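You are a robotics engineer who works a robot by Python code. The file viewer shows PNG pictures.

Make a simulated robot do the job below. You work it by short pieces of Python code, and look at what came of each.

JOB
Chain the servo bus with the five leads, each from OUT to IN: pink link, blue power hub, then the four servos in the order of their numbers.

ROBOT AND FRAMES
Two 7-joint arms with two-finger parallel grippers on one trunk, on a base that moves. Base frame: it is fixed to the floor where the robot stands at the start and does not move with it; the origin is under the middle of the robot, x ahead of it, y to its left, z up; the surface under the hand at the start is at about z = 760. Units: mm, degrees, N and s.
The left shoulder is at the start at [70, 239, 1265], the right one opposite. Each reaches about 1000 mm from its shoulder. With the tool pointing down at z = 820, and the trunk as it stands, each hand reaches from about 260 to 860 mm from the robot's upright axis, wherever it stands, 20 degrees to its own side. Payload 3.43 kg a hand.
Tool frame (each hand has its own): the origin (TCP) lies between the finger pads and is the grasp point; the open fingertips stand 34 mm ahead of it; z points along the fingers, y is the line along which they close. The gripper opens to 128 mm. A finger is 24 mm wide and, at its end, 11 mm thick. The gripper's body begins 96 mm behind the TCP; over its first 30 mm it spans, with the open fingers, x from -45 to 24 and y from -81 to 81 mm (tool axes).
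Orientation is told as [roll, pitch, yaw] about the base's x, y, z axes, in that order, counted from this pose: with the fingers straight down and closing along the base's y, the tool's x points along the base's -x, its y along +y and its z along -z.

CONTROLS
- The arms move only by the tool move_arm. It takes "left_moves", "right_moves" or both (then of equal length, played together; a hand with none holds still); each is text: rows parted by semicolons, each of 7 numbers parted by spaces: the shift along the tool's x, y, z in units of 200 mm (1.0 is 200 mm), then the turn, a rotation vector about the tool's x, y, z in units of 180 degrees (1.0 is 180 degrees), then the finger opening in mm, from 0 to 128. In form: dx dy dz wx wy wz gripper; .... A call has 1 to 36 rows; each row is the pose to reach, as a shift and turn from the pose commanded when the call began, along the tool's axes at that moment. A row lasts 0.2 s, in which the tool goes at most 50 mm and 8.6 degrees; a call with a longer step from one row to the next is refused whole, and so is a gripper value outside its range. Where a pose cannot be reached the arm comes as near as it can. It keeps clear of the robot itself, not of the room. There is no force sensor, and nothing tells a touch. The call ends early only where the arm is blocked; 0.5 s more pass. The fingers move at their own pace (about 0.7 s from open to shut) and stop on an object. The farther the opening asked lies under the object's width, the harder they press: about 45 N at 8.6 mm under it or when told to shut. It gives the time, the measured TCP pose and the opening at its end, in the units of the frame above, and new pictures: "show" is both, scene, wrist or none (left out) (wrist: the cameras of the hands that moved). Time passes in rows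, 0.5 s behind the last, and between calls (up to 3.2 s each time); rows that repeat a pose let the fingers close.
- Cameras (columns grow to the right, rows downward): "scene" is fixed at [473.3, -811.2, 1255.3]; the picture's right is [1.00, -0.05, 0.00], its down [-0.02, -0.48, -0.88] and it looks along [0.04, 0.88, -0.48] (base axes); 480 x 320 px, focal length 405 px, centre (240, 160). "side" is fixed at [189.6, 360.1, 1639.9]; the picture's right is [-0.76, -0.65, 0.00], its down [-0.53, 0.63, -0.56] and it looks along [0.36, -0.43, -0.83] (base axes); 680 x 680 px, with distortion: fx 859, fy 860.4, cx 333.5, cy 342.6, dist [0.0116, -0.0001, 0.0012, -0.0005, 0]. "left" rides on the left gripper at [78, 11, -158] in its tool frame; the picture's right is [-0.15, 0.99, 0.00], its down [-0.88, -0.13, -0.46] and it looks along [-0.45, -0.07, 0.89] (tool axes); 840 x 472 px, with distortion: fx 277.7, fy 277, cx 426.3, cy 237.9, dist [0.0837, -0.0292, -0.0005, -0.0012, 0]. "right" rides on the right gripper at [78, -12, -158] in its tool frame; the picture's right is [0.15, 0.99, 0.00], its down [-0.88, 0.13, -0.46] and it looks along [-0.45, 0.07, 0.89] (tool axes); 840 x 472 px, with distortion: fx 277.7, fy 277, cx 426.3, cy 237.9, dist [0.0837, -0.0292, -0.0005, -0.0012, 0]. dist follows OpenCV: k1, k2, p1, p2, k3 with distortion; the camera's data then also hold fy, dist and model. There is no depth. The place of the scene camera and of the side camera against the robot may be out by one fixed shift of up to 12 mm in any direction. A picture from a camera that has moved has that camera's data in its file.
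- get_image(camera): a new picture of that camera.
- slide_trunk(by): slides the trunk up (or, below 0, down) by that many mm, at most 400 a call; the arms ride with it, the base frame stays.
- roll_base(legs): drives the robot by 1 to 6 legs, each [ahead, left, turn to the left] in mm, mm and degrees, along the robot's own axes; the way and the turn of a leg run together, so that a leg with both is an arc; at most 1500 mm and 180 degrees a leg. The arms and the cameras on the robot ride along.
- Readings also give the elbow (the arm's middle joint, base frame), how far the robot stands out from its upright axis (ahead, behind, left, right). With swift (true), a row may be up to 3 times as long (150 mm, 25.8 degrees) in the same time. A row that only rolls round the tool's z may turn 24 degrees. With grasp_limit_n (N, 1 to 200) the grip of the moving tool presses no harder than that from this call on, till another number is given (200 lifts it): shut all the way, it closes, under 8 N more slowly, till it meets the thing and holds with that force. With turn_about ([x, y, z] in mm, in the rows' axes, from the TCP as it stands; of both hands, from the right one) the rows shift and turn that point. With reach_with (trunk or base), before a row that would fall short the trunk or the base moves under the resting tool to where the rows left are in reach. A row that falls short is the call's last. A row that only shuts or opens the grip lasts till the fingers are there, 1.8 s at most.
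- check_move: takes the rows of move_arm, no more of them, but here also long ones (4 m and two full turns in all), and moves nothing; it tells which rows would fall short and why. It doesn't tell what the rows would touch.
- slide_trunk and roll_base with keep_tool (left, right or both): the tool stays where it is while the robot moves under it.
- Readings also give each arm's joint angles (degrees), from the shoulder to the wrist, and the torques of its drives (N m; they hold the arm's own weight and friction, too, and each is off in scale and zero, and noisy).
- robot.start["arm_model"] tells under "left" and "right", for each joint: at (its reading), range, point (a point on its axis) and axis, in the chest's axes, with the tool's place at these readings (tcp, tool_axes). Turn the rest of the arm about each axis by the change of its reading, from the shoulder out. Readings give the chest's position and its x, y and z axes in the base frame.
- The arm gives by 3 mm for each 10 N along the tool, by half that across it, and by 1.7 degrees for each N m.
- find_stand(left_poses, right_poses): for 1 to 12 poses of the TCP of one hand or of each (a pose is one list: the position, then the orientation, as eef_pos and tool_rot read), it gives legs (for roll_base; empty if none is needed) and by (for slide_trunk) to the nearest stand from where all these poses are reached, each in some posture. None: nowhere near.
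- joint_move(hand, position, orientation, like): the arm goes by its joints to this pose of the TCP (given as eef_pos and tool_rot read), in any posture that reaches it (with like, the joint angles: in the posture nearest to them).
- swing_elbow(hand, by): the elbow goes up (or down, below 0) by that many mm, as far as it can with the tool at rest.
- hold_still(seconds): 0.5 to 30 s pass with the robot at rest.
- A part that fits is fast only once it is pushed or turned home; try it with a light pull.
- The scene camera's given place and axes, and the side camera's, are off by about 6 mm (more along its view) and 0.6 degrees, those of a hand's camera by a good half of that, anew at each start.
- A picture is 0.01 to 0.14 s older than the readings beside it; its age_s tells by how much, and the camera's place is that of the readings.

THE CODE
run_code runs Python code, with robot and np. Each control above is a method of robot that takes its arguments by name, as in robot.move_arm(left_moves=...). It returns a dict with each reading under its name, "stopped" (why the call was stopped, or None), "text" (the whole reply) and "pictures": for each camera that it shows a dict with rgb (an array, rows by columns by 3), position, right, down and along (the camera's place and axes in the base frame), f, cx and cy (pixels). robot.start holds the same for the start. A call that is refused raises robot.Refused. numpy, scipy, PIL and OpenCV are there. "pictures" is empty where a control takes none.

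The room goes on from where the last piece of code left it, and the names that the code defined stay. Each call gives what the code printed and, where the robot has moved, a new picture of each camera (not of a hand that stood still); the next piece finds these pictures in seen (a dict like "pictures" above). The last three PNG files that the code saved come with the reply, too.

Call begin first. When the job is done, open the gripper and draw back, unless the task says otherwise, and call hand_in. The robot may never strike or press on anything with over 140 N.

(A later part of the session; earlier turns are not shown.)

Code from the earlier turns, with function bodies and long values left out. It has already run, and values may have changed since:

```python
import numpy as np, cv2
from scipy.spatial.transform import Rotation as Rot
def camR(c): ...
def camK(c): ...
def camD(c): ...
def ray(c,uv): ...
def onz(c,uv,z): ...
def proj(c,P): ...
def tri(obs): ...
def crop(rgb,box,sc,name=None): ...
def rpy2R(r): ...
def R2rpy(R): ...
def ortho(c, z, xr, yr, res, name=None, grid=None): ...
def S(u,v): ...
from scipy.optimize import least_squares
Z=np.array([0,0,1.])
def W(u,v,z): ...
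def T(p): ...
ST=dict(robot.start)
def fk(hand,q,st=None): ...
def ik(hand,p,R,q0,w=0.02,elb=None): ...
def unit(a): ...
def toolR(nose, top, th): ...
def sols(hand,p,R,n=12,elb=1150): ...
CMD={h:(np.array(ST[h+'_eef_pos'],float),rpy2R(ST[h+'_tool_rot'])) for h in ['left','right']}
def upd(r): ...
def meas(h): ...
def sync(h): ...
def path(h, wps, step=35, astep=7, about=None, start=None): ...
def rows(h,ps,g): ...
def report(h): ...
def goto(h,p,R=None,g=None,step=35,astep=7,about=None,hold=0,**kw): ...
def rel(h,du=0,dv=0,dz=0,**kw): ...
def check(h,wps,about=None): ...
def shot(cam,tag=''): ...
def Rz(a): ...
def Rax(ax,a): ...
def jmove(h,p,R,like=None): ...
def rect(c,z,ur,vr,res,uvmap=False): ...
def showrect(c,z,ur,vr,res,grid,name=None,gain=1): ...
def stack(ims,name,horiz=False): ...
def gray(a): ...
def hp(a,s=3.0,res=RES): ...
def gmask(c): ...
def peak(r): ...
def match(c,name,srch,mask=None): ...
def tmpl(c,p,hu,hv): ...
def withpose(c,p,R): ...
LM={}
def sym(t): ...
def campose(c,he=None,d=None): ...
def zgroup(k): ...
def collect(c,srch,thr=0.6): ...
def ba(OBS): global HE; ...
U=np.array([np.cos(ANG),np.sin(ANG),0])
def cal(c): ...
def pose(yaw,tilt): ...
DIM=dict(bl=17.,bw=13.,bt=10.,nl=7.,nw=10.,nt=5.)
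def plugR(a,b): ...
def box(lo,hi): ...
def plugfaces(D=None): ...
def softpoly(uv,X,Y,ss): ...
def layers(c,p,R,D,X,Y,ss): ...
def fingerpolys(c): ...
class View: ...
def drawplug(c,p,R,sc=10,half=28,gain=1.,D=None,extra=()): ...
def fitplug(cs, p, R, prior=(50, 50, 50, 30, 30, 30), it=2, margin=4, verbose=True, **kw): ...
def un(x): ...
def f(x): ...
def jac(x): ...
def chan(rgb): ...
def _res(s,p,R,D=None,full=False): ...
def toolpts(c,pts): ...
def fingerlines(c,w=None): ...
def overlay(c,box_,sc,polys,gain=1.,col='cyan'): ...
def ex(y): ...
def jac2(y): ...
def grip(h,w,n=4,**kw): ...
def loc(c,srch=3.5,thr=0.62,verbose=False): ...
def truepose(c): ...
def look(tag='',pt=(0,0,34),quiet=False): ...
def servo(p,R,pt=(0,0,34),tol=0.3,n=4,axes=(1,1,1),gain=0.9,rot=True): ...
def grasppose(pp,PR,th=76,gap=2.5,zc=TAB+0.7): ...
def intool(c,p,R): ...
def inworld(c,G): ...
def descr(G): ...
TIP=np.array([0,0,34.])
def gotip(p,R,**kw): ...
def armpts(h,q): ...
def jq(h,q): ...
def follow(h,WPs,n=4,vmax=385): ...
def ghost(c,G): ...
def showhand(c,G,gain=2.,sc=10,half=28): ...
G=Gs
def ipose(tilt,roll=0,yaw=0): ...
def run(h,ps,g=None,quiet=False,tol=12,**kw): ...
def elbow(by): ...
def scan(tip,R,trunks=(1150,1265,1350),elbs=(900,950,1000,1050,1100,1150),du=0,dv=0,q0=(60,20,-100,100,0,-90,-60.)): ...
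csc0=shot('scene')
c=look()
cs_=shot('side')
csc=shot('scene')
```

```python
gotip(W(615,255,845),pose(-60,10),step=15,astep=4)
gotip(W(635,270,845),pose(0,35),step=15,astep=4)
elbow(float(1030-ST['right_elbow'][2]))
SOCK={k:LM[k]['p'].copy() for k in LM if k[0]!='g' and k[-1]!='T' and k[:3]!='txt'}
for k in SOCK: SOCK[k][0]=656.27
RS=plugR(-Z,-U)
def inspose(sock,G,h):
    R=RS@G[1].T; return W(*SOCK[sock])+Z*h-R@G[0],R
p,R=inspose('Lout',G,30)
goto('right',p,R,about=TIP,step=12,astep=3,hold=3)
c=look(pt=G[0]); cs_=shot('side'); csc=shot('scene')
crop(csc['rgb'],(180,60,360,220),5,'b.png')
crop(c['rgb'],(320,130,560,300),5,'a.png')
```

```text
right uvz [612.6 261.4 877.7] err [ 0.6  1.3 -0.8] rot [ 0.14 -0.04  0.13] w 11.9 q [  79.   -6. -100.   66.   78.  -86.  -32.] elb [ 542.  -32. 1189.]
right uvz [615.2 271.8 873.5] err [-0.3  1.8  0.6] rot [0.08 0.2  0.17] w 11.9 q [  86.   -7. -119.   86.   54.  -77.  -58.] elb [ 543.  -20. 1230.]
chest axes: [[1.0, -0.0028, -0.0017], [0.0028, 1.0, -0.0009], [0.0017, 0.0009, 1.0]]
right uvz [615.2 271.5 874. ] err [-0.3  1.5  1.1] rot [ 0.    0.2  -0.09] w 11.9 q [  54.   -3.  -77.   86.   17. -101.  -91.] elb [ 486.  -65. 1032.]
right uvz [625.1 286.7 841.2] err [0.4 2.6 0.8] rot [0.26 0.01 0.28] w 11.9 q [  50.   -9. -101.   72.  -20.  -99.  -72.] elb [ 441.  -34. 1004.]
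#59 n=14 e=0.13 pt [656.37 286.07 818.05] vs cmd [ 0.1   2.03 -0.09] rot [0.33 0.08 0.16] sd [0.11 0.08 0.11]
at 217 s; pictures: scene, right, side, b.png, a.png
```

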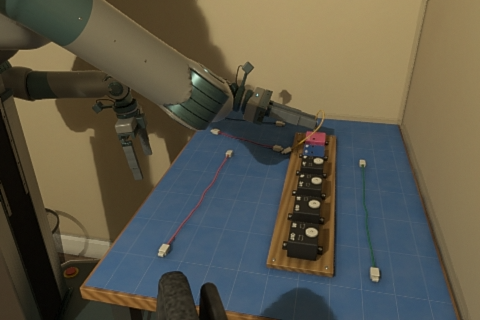

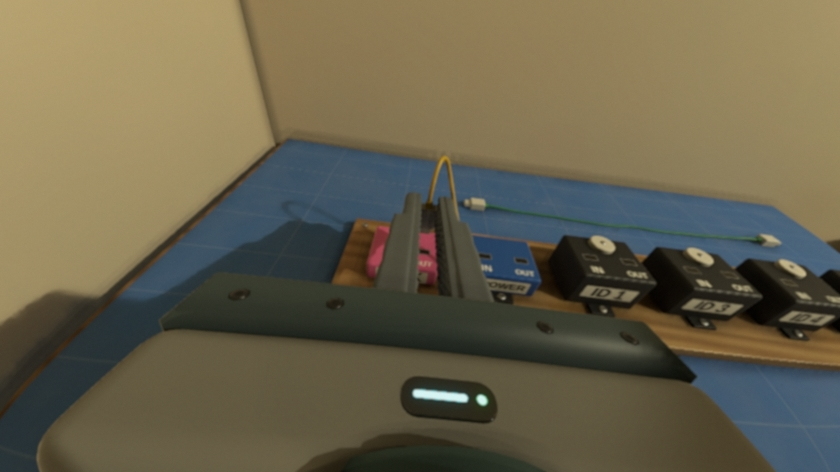

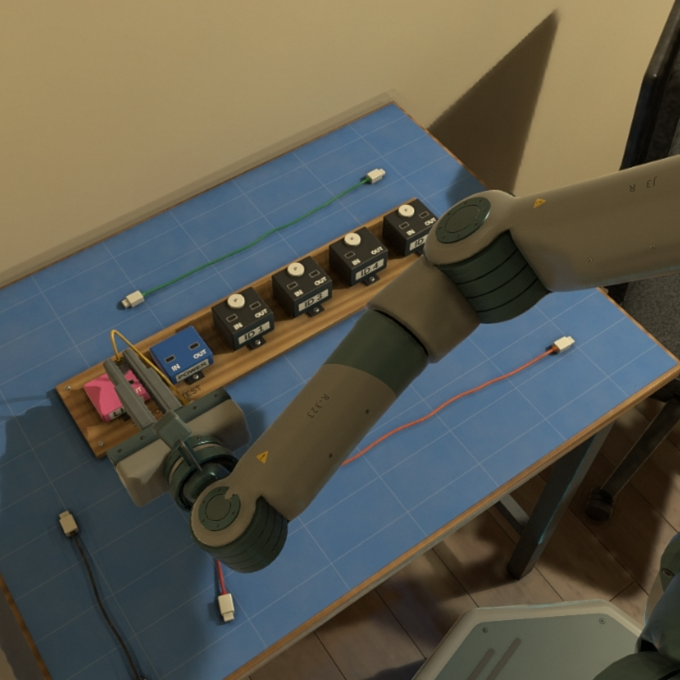

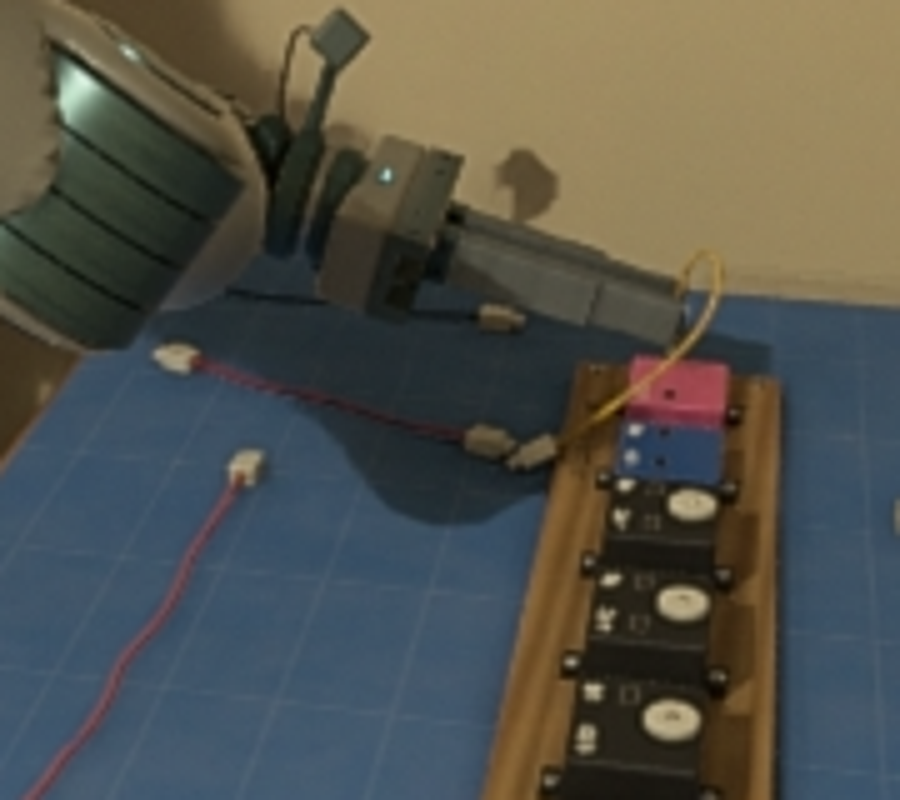

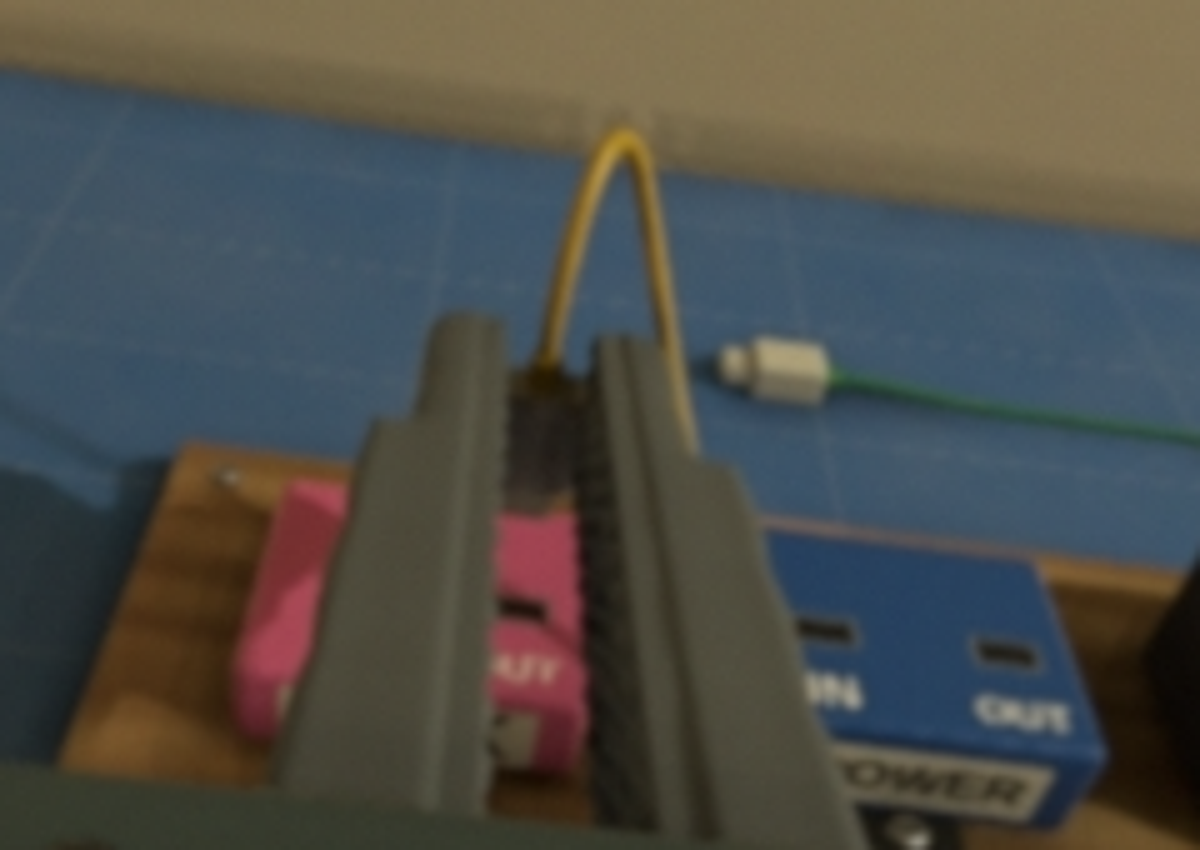

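```python
def sockpoly(k):
    u,v,z=SOCK[k]; return [W(u+a,v+b,z) for a,b in((-2.8,-5.2),(-2.8,5.2),(2.8,5.2),(2.8,-5.2))]
def pl(k,quiet=False):
    c=look(quiet=True); p,R=inworld(c,G); nose=T(p+R[:,0]*DIM['nl'])-SOCK[k]
    c['nose']=nose; c['sh']=T(p)-SOCK[k]; c['rerr']=T(np.degrees(Rot.from_matrix(R@RS.T).as_rotvec()))
    pc,Rc=CMD['right']; c['lag']=T(p-pc-Rc@G[0])
    if not quiet: print(' #%d n=%d nose du,dv %5.2f %5.2f  shoulder h %5.2f'%(c['id'],c['n'],nose[0],nose[1],c['sh'][2]),'rot',c['rerr'],'lag',c['lag'],'tq',ST['right_joint torques'],ST['right_gripper_width'])
    return c
def showins(c,k,gain=1.6): return drawplug(c,*inworld(c,G),12,30,gain,extra=[sockpoly(k)])
def nudge(d,rv=None,hold=1):
    pc,Rc=CMD['right']; Rn=Rc if rv is None else Rot.from_rotvec(W(*np.radians(rv))).as_matrix()@Rc
    goto('right',pc+Rc@G[0]+W(*d)-Rn@G[0],Rn,hold=hold,quiet=True,step=6)
def align(k,h,tol=0.2,n=7,off=(0,0)):
    for i in range(n+1):
        c=pl(k); e=np.array([off[0]-c['nose'][0],off[1]-c['nose'][1],h-c['sh'][2]])
        if c['n']<4: raise RuntimeError('few landmarks')
        if (np.abs(e[:2]).max()<tol and abs(e[2])<0.8) or i==n: return c
        g=np.where(np.abs(e)>1.2,0.8,0.6)
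        nudge(e*g,-c['rerr'] if np.abs(c['rerr']).max()>0.4 else None)
nudge((0,-1.5,-17))
c=align('Lout',10.5)
showins(c,'Lout').save('a.png')
```

```text
#62 n=13 nose du,dv -0.71  1.05  shoulder h 13.26 rot [0.25 0.01 0.09] lag [-0.71  2.52  0.26] tq [23.59, -8.29, 6.46, 4.24, -0.82, 0.26, 0.57] 11.9
 #63 n=11 nose du,dv  0.06  0.46  shoulder h 11.14 rot [0.29 0.08 0.11] lag [-0.35  2.55  0.35] tq [24.25, -6.57, 6.69, 4.22, -0.96, 0.39, 0.41] 11.9
 #64 n=11 nose du,dv  0.05  0.15  shoulder h 10.82 rot [0.3  0.08 0.16] lag [-0.33  2.52  0.41] tq [23.74, -6.85, 7.58, 4.31, -0.85, 0.11, 0.64] 11.9
at 219 s; pictures: scene, right, side, a.png
```

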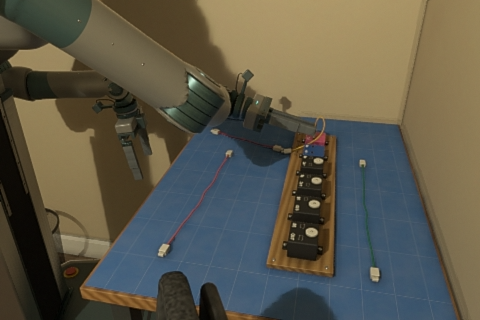

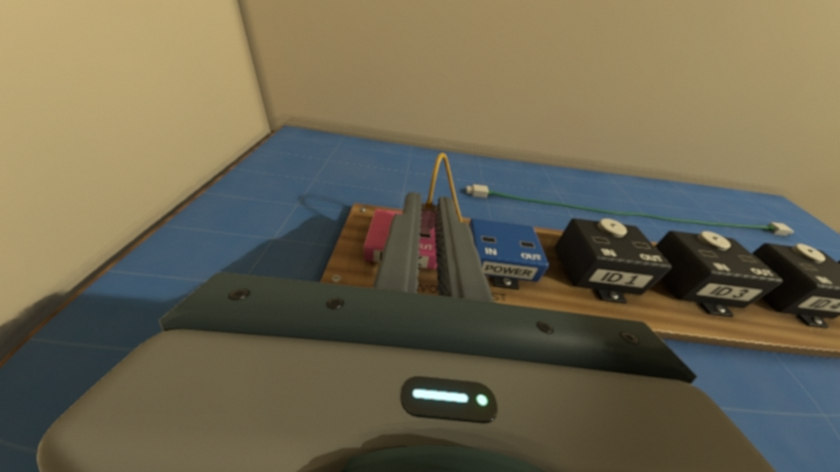

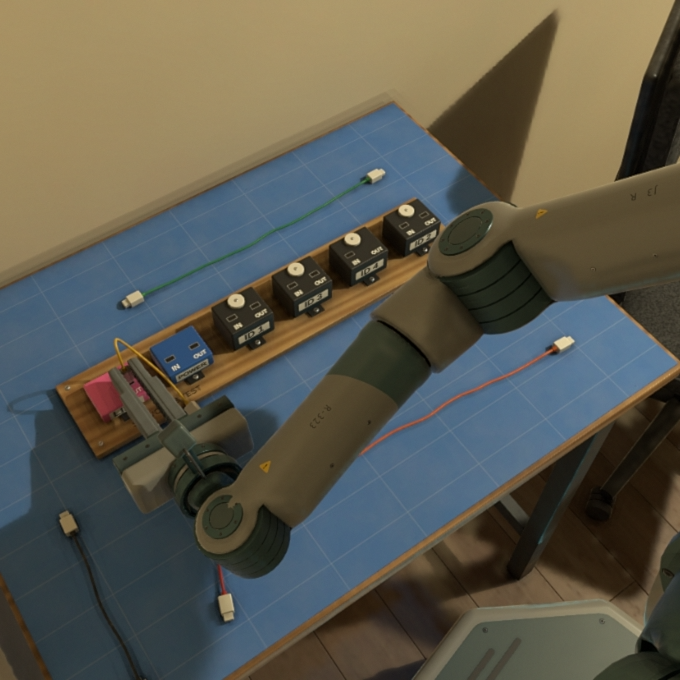

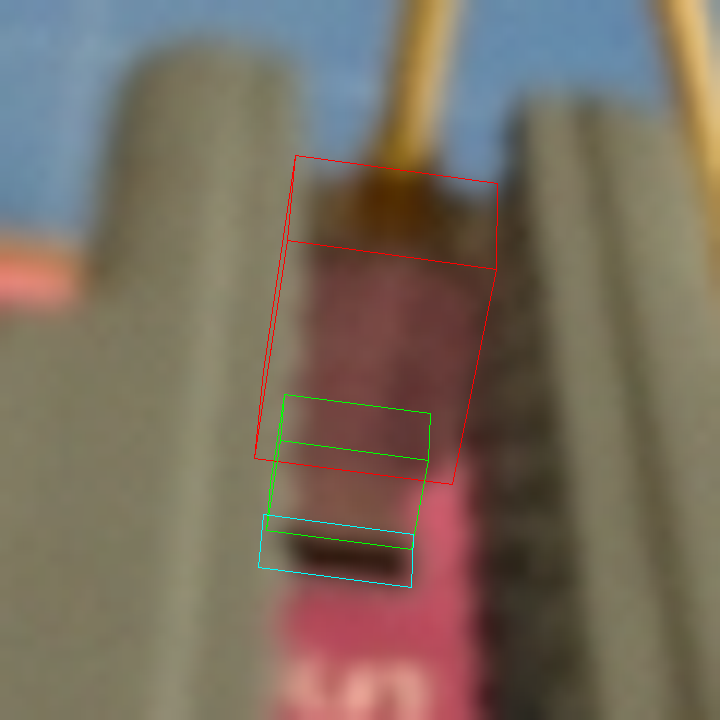

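```python
k='Lout'; lag0=c['lag'][2]
for i in range(8):
    h=c['sh'][2]
    lat=-c['nose'][:2]*0.5 if h>8.5 else np.zeros(2)
    nudge((lat[0],lat[1],-1.3)); c=pl(k)
    if c['lag'][2]-lag0>2.0: break
showins(c,k).save('a.png')
```

```text
#65 n=11 nose du,dv  0.00 -0.15  shoulder h  9.56 rot [0.3  0.07 0.15] lag [-0.35  2.29  0.46] tq [24.03, -7.12, 7.98, 4.95, -0.84, 0.2, 0.4] 11.9
 #66 n=12 nose du,dv -0.20 -0.23  shoulder h  8.45 rot [0.32 0.06 0.14] lag [-0.55  2.13  0.64] tq [23.66, -6.58, 7.12, 4.79, -0.85, 0.18, 0.48] 11.9
 #67 n=11 nose du,dv  0.70 -0.43  shoulder h  6.98 rot [ 0.33 -0.07  0.13] lag [0.32 1.93 0.48] tq [23.17, -9.72, 8.5, 5.23, -0.43, 0.7, 0.41] 11.9
 #68 n=12 nose du,dv  0.70  0.08  shoulder h  6.08 rot [ 0.33 -0.2   0.16] lag [0.31 2.44 0.88] tq [21.58, -7.3, 6.04, 3.96, 0.03, 0.56, 0.47] 11.9
 #69 n=12 nose du,dv  0.77  0.03  shoulder h  5.83 rot [ 0.34 -0.28  0.16] lag [0.37 2.39 1.92] tq [20.56, -7.55, 5.99, 4.2, 0.16, 0.73, 0.52] 11.9
 #70 n=12 nose du,dv  0.70  0.07  shoulder h  4.88 rot [ 0.34 -0.36  0.15] lag [0.29 2.43 2.27] tq [20.26, -6.09, 6.52, 4.45, 0.58, 0.82, 0.43] 11.9
 #71 n=13 nose du,dv  0.73  0.12  shoulder h  4.21 rot [ 0.37 -0.51  0.11] lag [0.3  2.47 2.9 ] tq [18.84, -6.83, 6.1, 4.02, 1.08, 1.22, 0.43] 11.9
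at 223 s; pictures: scene, right, side, a.png
```

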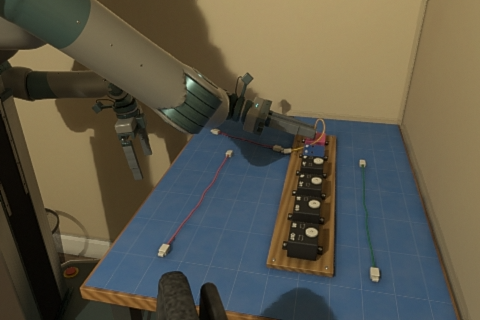

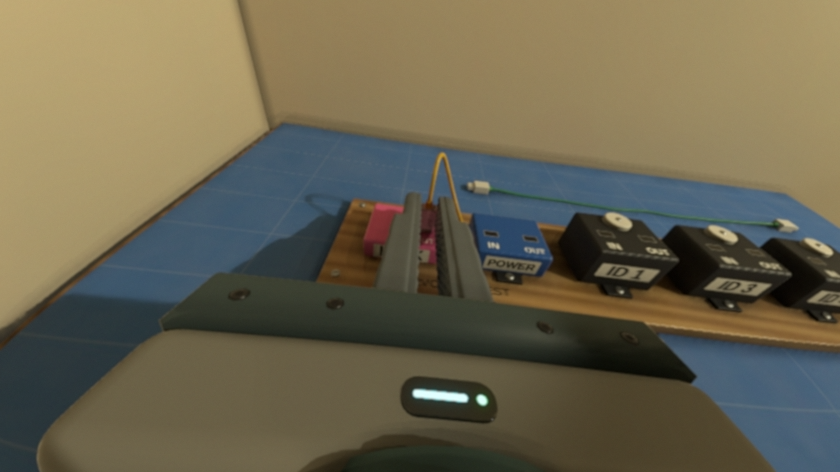

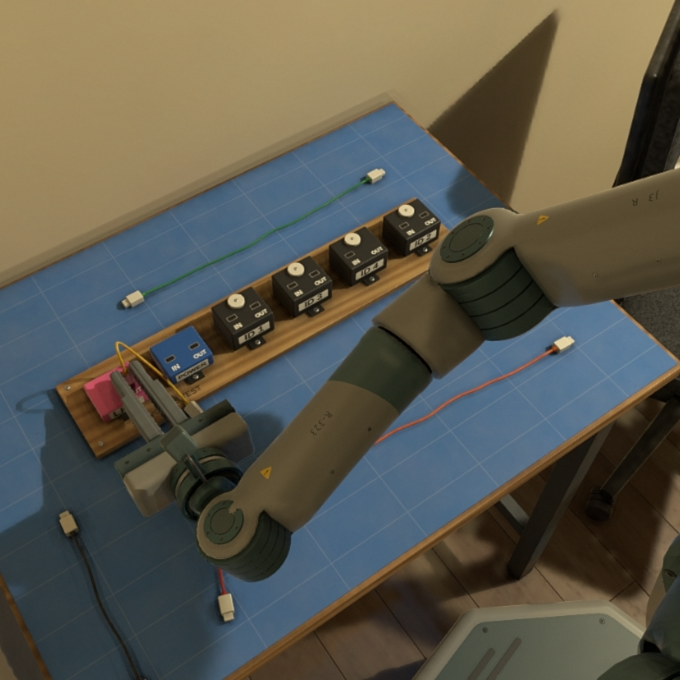

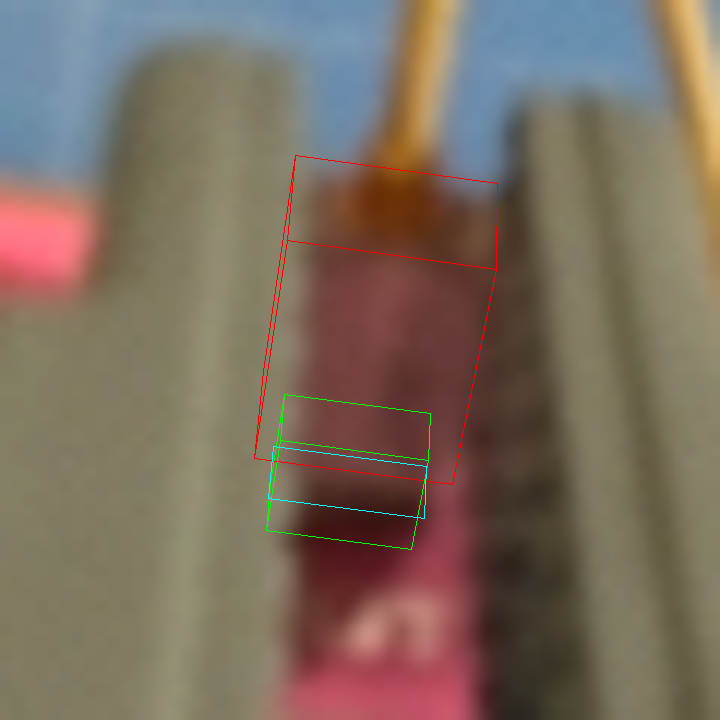

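```python
def jacp(q,pt):
    J=[]
    t0_,R0_,_=fk('right',q); p0=t0_+R0_@pt
    for i in range(7):
        d=np.zeros(7); d[i]=0.1; t,R,_=fk('right',np.array(q)+d); J.append((t+R@pt-p0)/np.radians(0.1)/1000)
    return np.array(J)
SDT=np.array([1.2,1.2,0.8,0.6,0.15,0.15,0.1])
def force(tq0):
    J=jacp(ST['right_joint angles'],G[0]); d=np.array(ST['right_joint torques'])-tq0
    return T(np.linalg.lstsq(J/SDT[:,None],-d/SDT,rcond=None)[0])
tq0=np.array([23.9,-6.8,7.4,4.5,-0.86,0.2,0.5]); print(force(tq0))
ims=[showins(c,k)]
for i in range(9):
    nudge((0,0,-1.3)); c=pl(k); F=force(tq0); print('   F',F)
    if c['sh'][2]<0.2 or F[2]>28 or c['lag'][2]-lag0>9: break
stack(ims+[showins(c,k)],'a.png',True)
```

```text
[ 0.79 -1.07  8.08]
 #72 n=13 nose du,dv  0.85  0.12  shoulder h  3.61 rot [ 0.33 -0.72  0.07] lag [0.39 2.49 3.6 ] tq [18.4, -6.82, 5.53, 3.99, 1.33, 1.38, 0.44] 11.9
   F [ 0.9  -1.29  9.16]
 #73 n=13 nose du,dv  0.82 -0.00  shoulder h  1.11 rot [ 0.36 -0.55  0.18] lag [0.38 2.36 2.4 ] tq [19.74, -6.23, 6.54, 3.81, 1.06, 0.62, 0.49] 11.9
   F [1.22 0.89 6.94]
 #74 n=15 nose du,dv  0.79  0.06  shoulder h  0.20 rot [ 0.34 -0.43  0.09] lag [0.37 2.42 2.8 ] tq [19.15, -7.62, 5.96, 3.93, 0.94, 1.11, 0.46] 11.9
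   F [ 1.21 -0.86  7.31]
 #75 n=15 nose du,dv  0.76  0.03  shoulder h -0.06 rot [ 0.36 -0.78  0.08] lag [0.29 2.39 3.84] tq [17.77, -5.82, 4.92, 3.87, 1.87, 1.53, 0.49] 11.9
   F [ 0.71 -1.09 11.29]
at 225 s; pictures: scene, right, side, a.png
```

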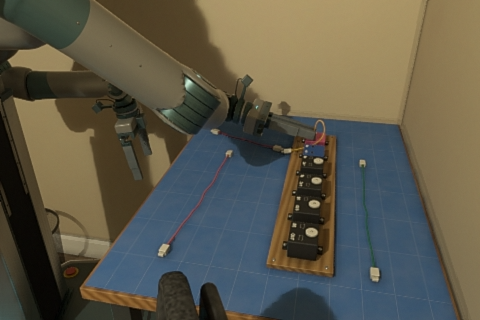

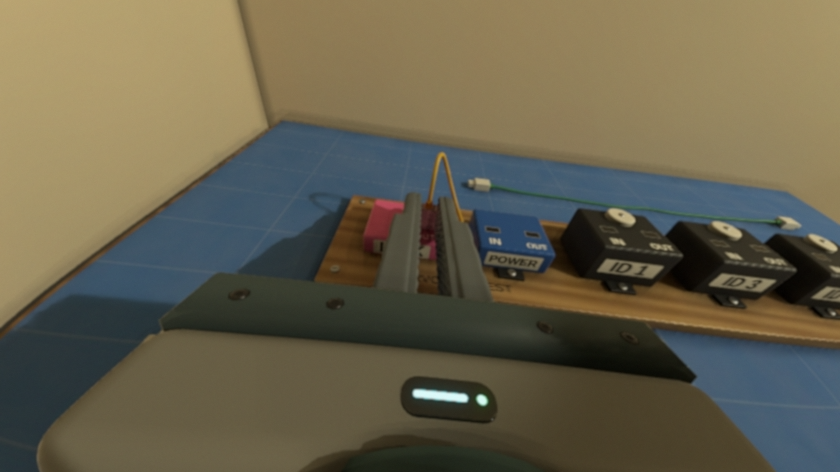

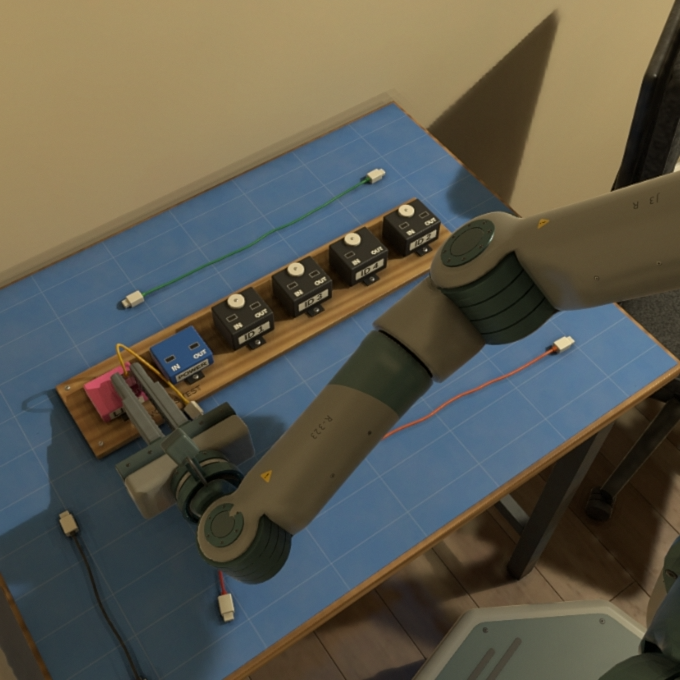

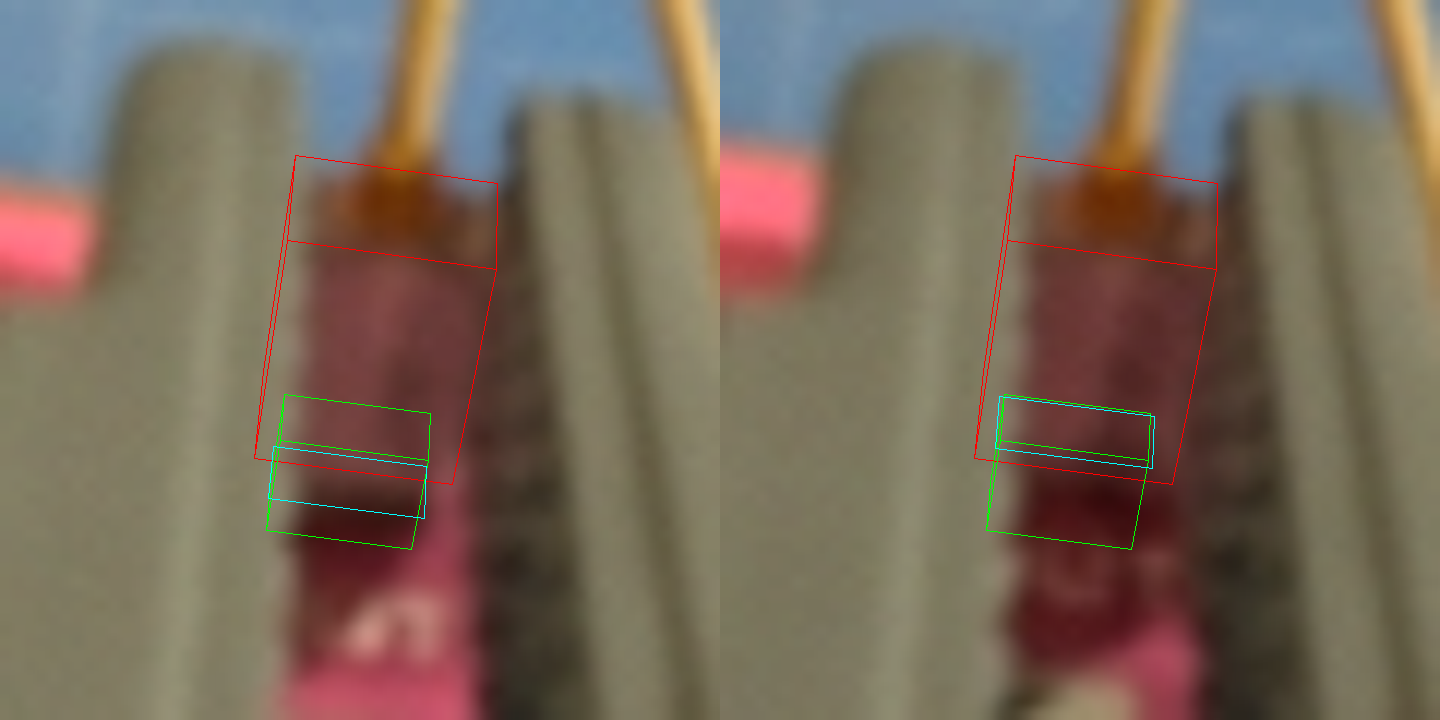

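```python
for i in range(2):
    nudge((0,0,-1.0)); c=pl(k); print('   F',force(tq0))
nudge((0,0,c['lag'][2]-lag0)); c=pl(k); print('   F',force(tq0))
nudge((0,0,1.3)); c=pl(k); print('   F',force(tq0))
nudge((0,0,-2.3)); c=pl(k); print('   F',force(tq0))
```

```text
#76 n=13 nose du,dv  0.76  0.08  shoulder h -0.09 rot [ 0.32 -0.86  0.04] lag [0.28 2.44 4.8 ] tq [16.26, -5.75, 5.1, 4.54, 2.13, 1.58, 0.43] 11.9
   F [ 2.48 -0.84 11.81]
 #77 n=15 nose du,dv  0.81  0.09  shoulder h -0.14 rot [ 0.37 -0.94  0.  ] lag [0.32 2.45 5.76] tq [15.33, -5.57, 4.16, 3.87, 2.6, 1.98, 0.56] 11.9
   F [ 1.28 -1.63 14.42]
 #78 n=15 nose du,dv  0.80  0.03  shoulder h -0.20 rot [ 0.3  -0.47  0.08] lag [0.37 2.4  0.35] tq [20.63, -6.72, 7.1, 4.3, 0.85, 0.89, 0.36] 11.9
   F [ 0.86 -0.28  6.56]
 #79 n=15 nose du,dv  0.76  0.08  shoulder h -0.20 rot [ 0.26 -0.14  0.13] lag [ 0.38  2.45 -0.95] tq [22.18, -6.92, 6.58, 5.08, -0.19, 0.17, 0.35] 11.9
   F [2.79 0.99 1.47]
 #80 n=15 nose du,dv  0.80  0.06  shoulder h -0.19 rot [ 0.33 -0.29  0.15] lag [0.4  2.42 1.36] tq [21.02, -6.73, 6.09, 5.13, 0.21, 0.64, 0.44] 11.9
   F [ 2.45 -0.11  3.69]
at 227 s; pictures: scene, side
```

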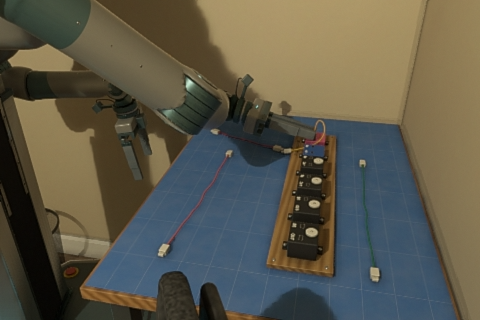

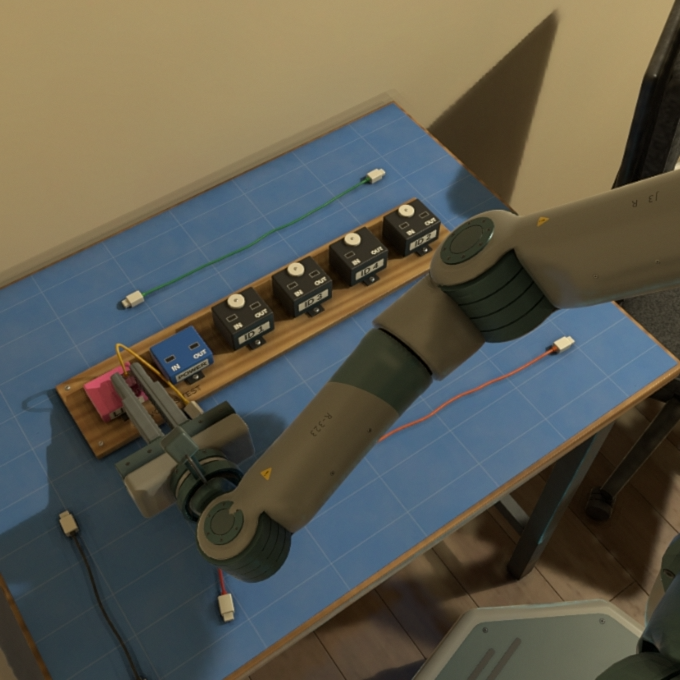

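```python
nudge((0,0,3.6)); c=pl(k); print('   F',force(tq0))
nudge((0,0,-3.0)); c=pl(k); print('   F',force(tq0))
if c['sh'][2]<0.1:
    run('right',[CMD['right']]*5,[8,12,16,19,20])
    goto('right',CMD['right'][0]-CMD['right'][1][:,2]*25+Z*3,step=6)
    c=look(); 
    pS=W(*SOCK['Lout']); drawplug(c,pS,RS,10,45,1.3).save('a.png')
    gotip(W(580,270,880),pose(0,50),step=15,astep=4)
    gotip(W(570,250,850),pose(0,15),g=60,step=15,astep=4,hold=2)
    c=look(); crop(c['rgb'],(300,60,560,280),5,'b.png')
```

```text
#81 n=15 nose du,dv  0.75  0.06  shoulder h -0.14 rot [0.26 0.27 0.18] lag [ 0.43  2.43 -2.19] tq [26.17, -7.46, 8.37, 5.47, -1.17, -0.51, 0.33] 11.9
   F [ 2.45  1.95 -3.18]
 #82 n=15 nose du,dv  0.73  0.05  shoulder h -0.03 rot [0.36 0.14 0.21] lag [0.39 2.41 0.92] tq [23.78, -8.16, 6.61, 4.53, -0.98, -0.46, 0.42] 11.9
   F [ 2.9   2.12 -2.16]
right uvz [625.2 283.4 809.7] err [0.2 1.8 0.3] rot [ 0.12 -0.09  0.1 ] w 19.0 q [  48.   -9. -102.   67.  -22.  -96.  -70.] elb [431. -35. 986.]
right uvz [599.4 283.6 817.7] err [-1.3  2.  -0.7] rot [ 0.07 -0.09  0.31] w 19.7 q [  47.   -9. -102.   71.  -22. -100.  -71.] elb [427. -31. 986.]
#83 n=11 e=0.11 pt [632.76 283.58 809.91] vs cmd [-0.99  1.95 -0.35] rot [0.1  0.01 0.3 ] sd [0.13 0.1  0.18]
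right uvz [553.  272.4 902.6] err [-0.9  2.4  0.7] rot [ 0.45 -0.1   0.35] w 19.7 q [  51.   -5.  -85.   96.    0. -112.  -86.] elb [ 464.  -55. 1010.]
right uvz [561.6 251.3 881.2] err [ 0.4  1.3 -1.6] rot [0.19 0.3  0.07] w 59.9 q [  50.   -3.  -65.   90.   31. -110.  -96.] elb [ 477.  -74. 1014.]
#84 n=24 e=0.10 pt [570.28 251.52 848.43] vs cmd [ 0.28  1.52 -1.57] rot [0.17 0.18 0.05] sd [0.08 0.07 0.1 ]
at 236 s; pictures: scene, right, side, a.png, b.png
```

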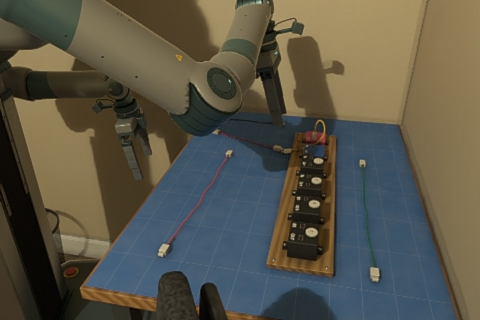

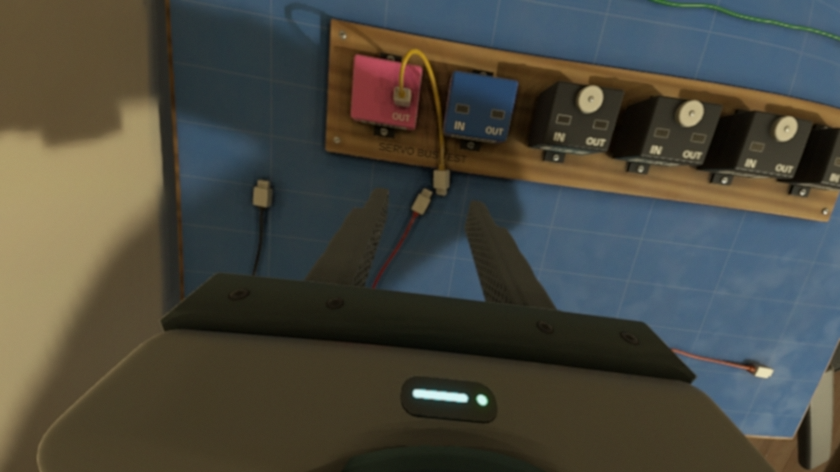

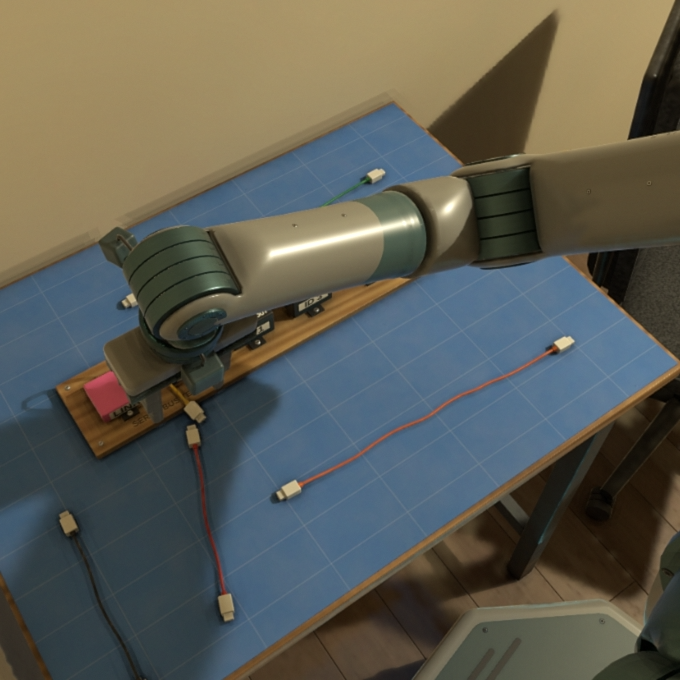

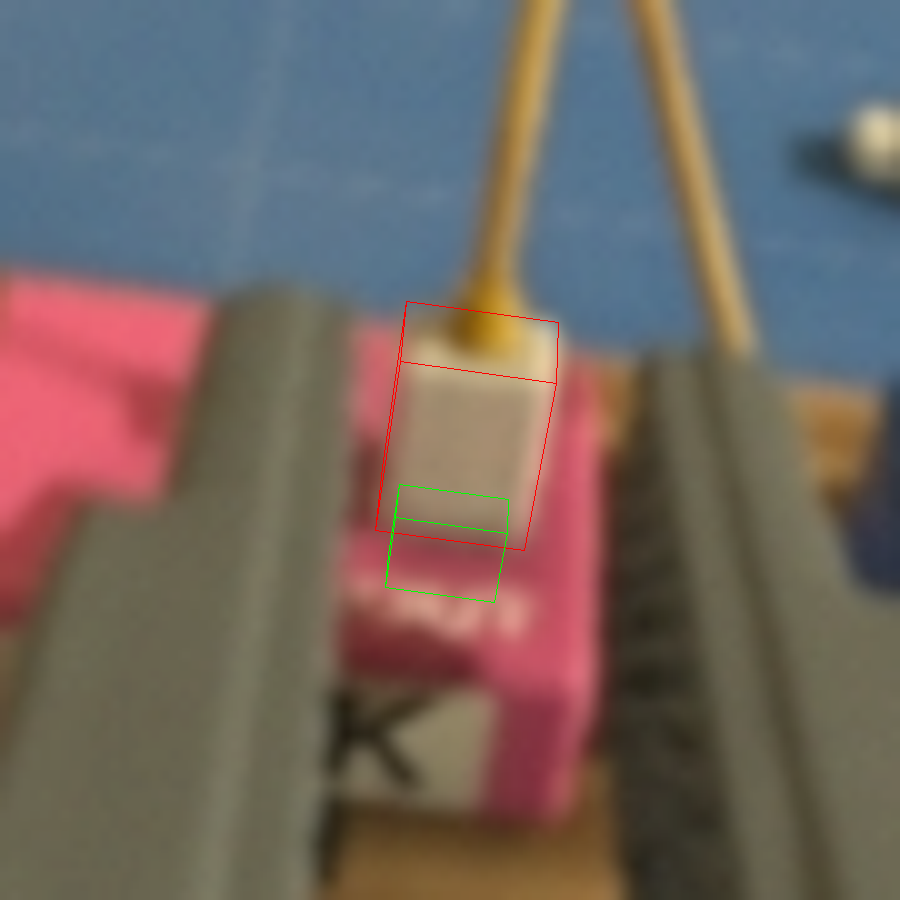

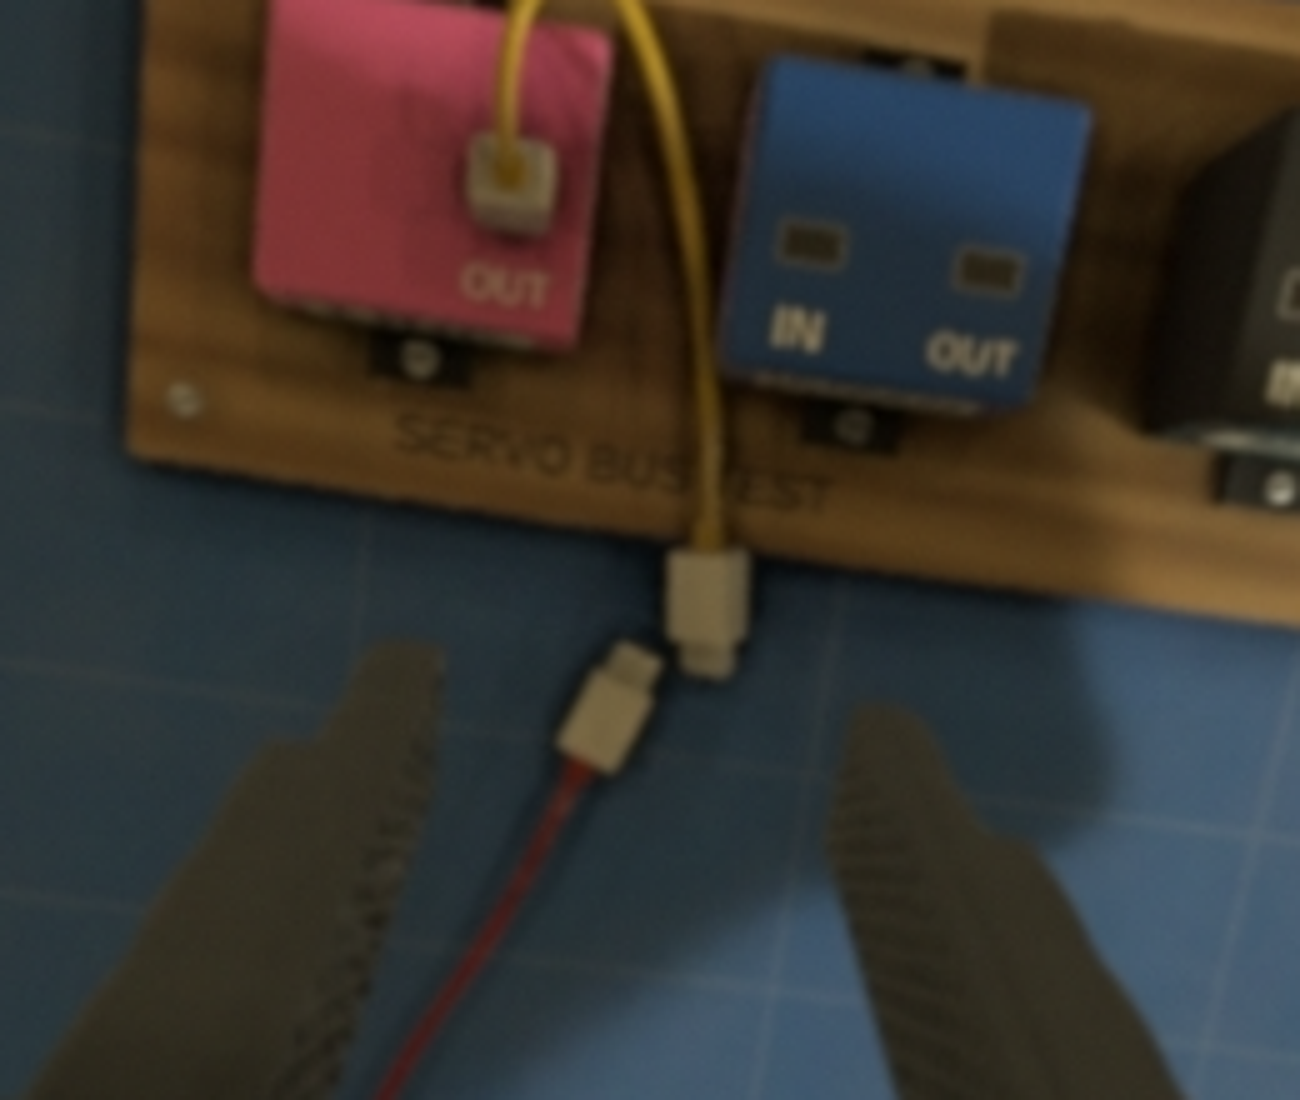

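```python
elbow(90)
VS=[c]
for (u,v,z,yaw,tilt) in [(575,215,835,-50,-5),(570,225,825,-90,-20),(560,225,835,40,30)]:
    gotip(W(u,v,z),pose(yaw,tilt),g=110,step=20,astep=5,hold=2); VS.append(look())
P_,e=tri([(VS[0],(441.5,180))]+[(VS[0],(441.5,180))]) if False else (onz(VS[0],(441.5,188),768),0)
print(T(P_))
pp,PR=P_,plugR(W(-0.9,-0.12,-0.4),Z)
stack([drawplug(x,pp,PR,7,28,1.3) for x in VS],'a.png',True)
```

```text
chest axes: [[1.0, -0.0028, -0.002], [0.0028, 1.0, -0.0008], [0.002, 0.0008, 1.0]]
right uvz [561.5 250.9 880.8] err [ 0.3  0.9 -2. ] rot [0.1  0.1  0.04] w 59.9 q [ 65.   1. -84.  90.  50. -98. -81.] elb [ 533.  -87. 1094.]
right uvz [576.7 213.4 868.8] err [-0.2  0.7 -0.1] rot [ 0.35 -0.1   0.29] w 110.0 q [  56.    6.  -66.   85.   57. -100.  -48.] elb [ 515. -130. 1046.]
#85 n=18 e=0.10 pt [575.6  215.81 833.95] vs cmd [ 0.6   0.81 -1.05] rot [0.41 0.07 0.29] sd [0.07 0.07 0.07]
right uvz [571.9 214.1 856.4] err [ 1.9  0.7 -0.5] rot [0.2  0.   0.11] w 110.0 q [ 43.  10. -55.  96.  48. -92. -13.] elb [ 469. -173.  976.]
#86 n=16 e=0.12 pt [570.47 226.01 824.45] vs cmd [ 0.47  1.01 -0.55] rot [0.27 0.05 0.11] sd [0.06 0.06 0.05]
right uvz [545.3 214.3 863. ] err [-1.6  0.3 -1.4] rot [ 0.13 -0.29  0.26] w 110.0 q [  67.   15.  -98.  110.   35.  -78. -103.] elb [ 555. -182. 1109.]
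#87 n=22 e=0.07 pt [560.18 225.59 833.58] vs cmd [ 0.18  0.59 -1.42] rot [ 0.08 -0.2   0.15] sd [0.06 0.08 0.11]
[584.79 236.2  768.  ]
at 249 s; pictures: scene, right, side, a.png
```

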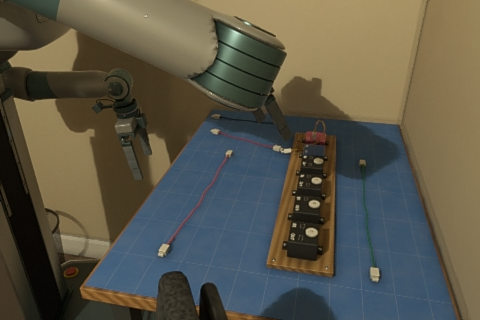

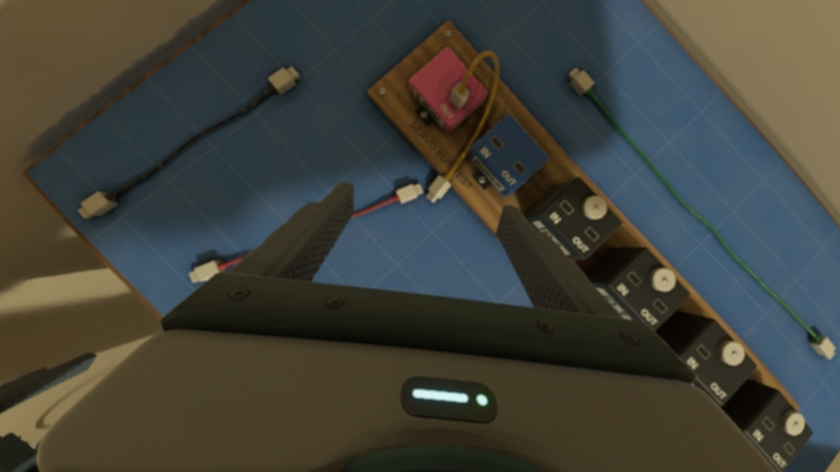

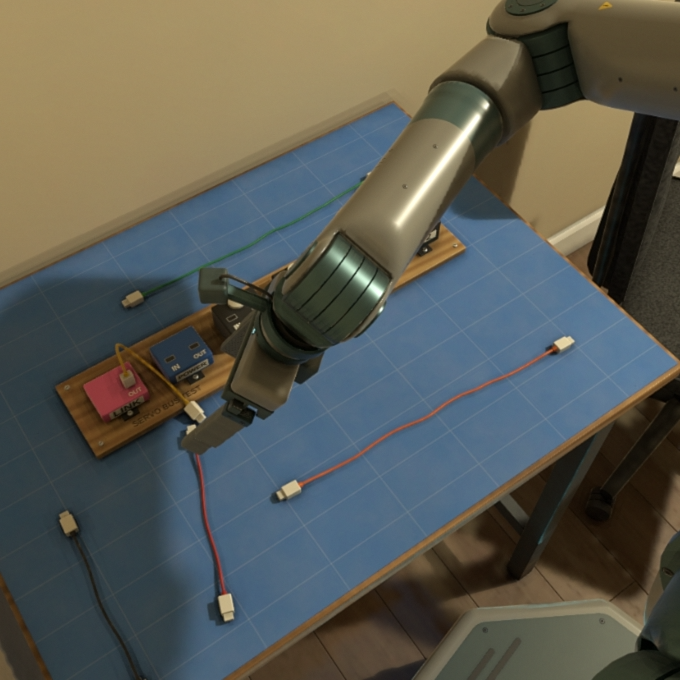

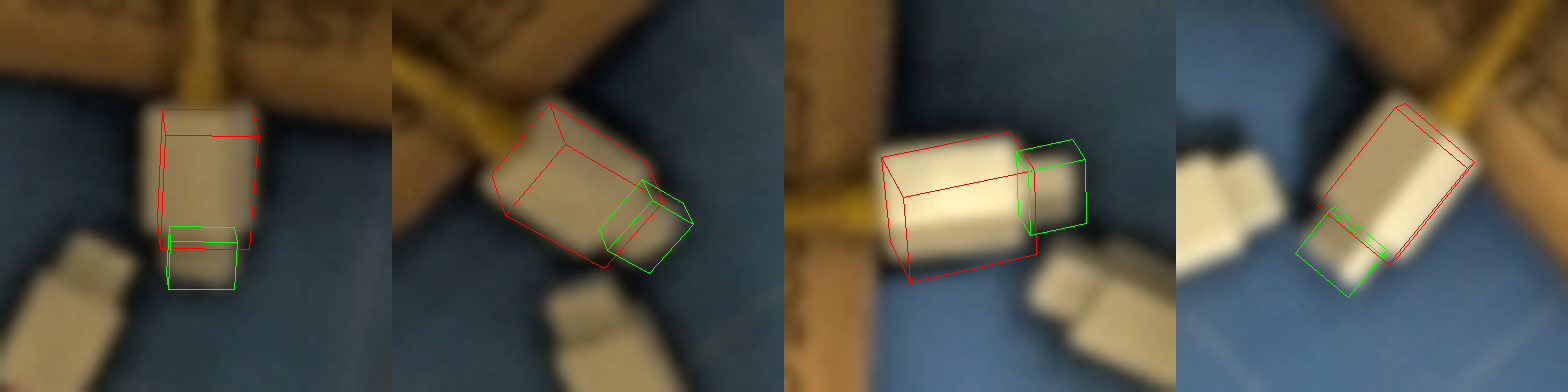

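```python
def rho_res(r,s=2.): return np.sign(r)*s*np.sqrt(2*(np.sqrt(1+(r/s)**2)-1))
def fitplug(cs,p,R,prior=(50,50,50,30,30,30),it=2,margin=3,verbose=True,others=(),nfev=15,**kw):
    p0,R0_=np.array(p,float),R.copy(); x=np.zeros(6); pr=np.array(prior,float)
    def un(x): return p0+R0_@x[:3],R0_@Rot.from_rotvec(np.radians(x[3:])).as_matrix()
    def mk(c):
        hulls=[cv2.convexHull(proj(c,np.vstack([P for P,_ in sum(plugfaces(),[])])@oR.T+op).astype(np.float32)) for op,oR in others]
        def mf(xx,yy):
            m=np.zeros(c['rgb'].shape[:2],np.uint8)
            for h in hulls: cv2.fillConvexPoly(m,np.round(h).astype(np.int32),1)
            m=cv2.dilate(m,np.ones((5,5),np.uint8))
            return m[yy,xx]==0
        return mf if hulls else None
    for k in range(it):
        Vs=[View(c,*un(x),margin=margin+(2 if k==0 and it>1 else 0),maskf=mk(c),**kw) for c in cs]
        f=lambda x:np.concatenate([rho_res(v.res(*un(x))) for v in Vs]+[x/pr*3])
        def jac(x):
            f0=f(x); return np.stack([(f(x+e*h)-f0)/h for e,h in zip(np.eye(6),[.03]*3+[.15]*3)],1)
        r=least_squares(f,x,jac=jac,max_nfev=nfev); x=r.x
    p,R=un(x); rms=r.fun.std()
    if verbose: print('plug',T(p),'a',T(R[:,0]).round(3),'b',T(R[:,2]).round(3),'rms %.2f'%rms,'sd',3*np.sqrt(np.diag(np.linalg.inv(r.jac.T@r.jac))))
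    fitplug.rms=rms
    return p,R
RED=(W(571,252,764.7),plugR(W(0.92,-0.38,0),Z))
RED=fitplug(VS,*RED,prior=(5,5,.2,.01,.01,20),others=[(pp,PR)])
res=[]
for roll in (-60,-30,0,30,60,90):
    p,R=fitplug(VS,pp+W(1,0.5,0),PR@Rax([1,0,0],roll),others=[RED]); res.append((fitplug.rms,p,R))
res.sort(key=lambda x:x[0]); _,pp,PR=res[0]
stack([stack([drawplug(x,q[1],q[2],7,28,1.3) for x in VS],'a.png',True) for q in (res[0],res[3])],'a.png')
```

```text
plug [573.63 252.61 764.81] a [ 0.94 -0.34  0.  ] b [-0. -0.  1.] rms 1.46 sd [0.04 0.04 0.08 0.01 0.01 0.15]
plug [585.63 236.92 767.51] a [-0.97 -0.17 -0.16] b [-0.03 -0.58  0.81] rms 2.27 sd [0.05 0.09 0.08 0.72 0.46 0.33]
plug [585.63 236.91 767.52] a [-0.97 -0.17 -0.15] b [-0.03 -0.58  0.81] rms 2.27 sd [0.05 0.05 0.11 0.74 0.5  0.24]
plug [585.67 236.82 767.59] a [-0.97 -0.17 -0.14] b [-0.07 -0.39  0.92] rms 2.39 sd [0.05 0.04 0.1  0.61 0.49 0.19]
plug [585.8  236.95 766.94] a [-0.96 -0.16 -0.22] b [-0.28  0.55  0.79] rms 1.51 sd [0.05 0.06 0.07 0.4  0.33 0.31]
plug [585.81 236.95 766.92] a [-0.96 -0.16 -0.23] b [-0.28  0.55  0.79] rms 1.51 sd [0.05 0.09 0.04 0.4  0.27 0.37]
plug [585.67 239.44 764.18] a [-0.97 -0.22 -0.11] b [-0.23  0.96  0.15] rms 2.28 sd [0.07 0.14 0.08 0.39 0.31 0.49]
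at 249 s; pictures: a.png
```

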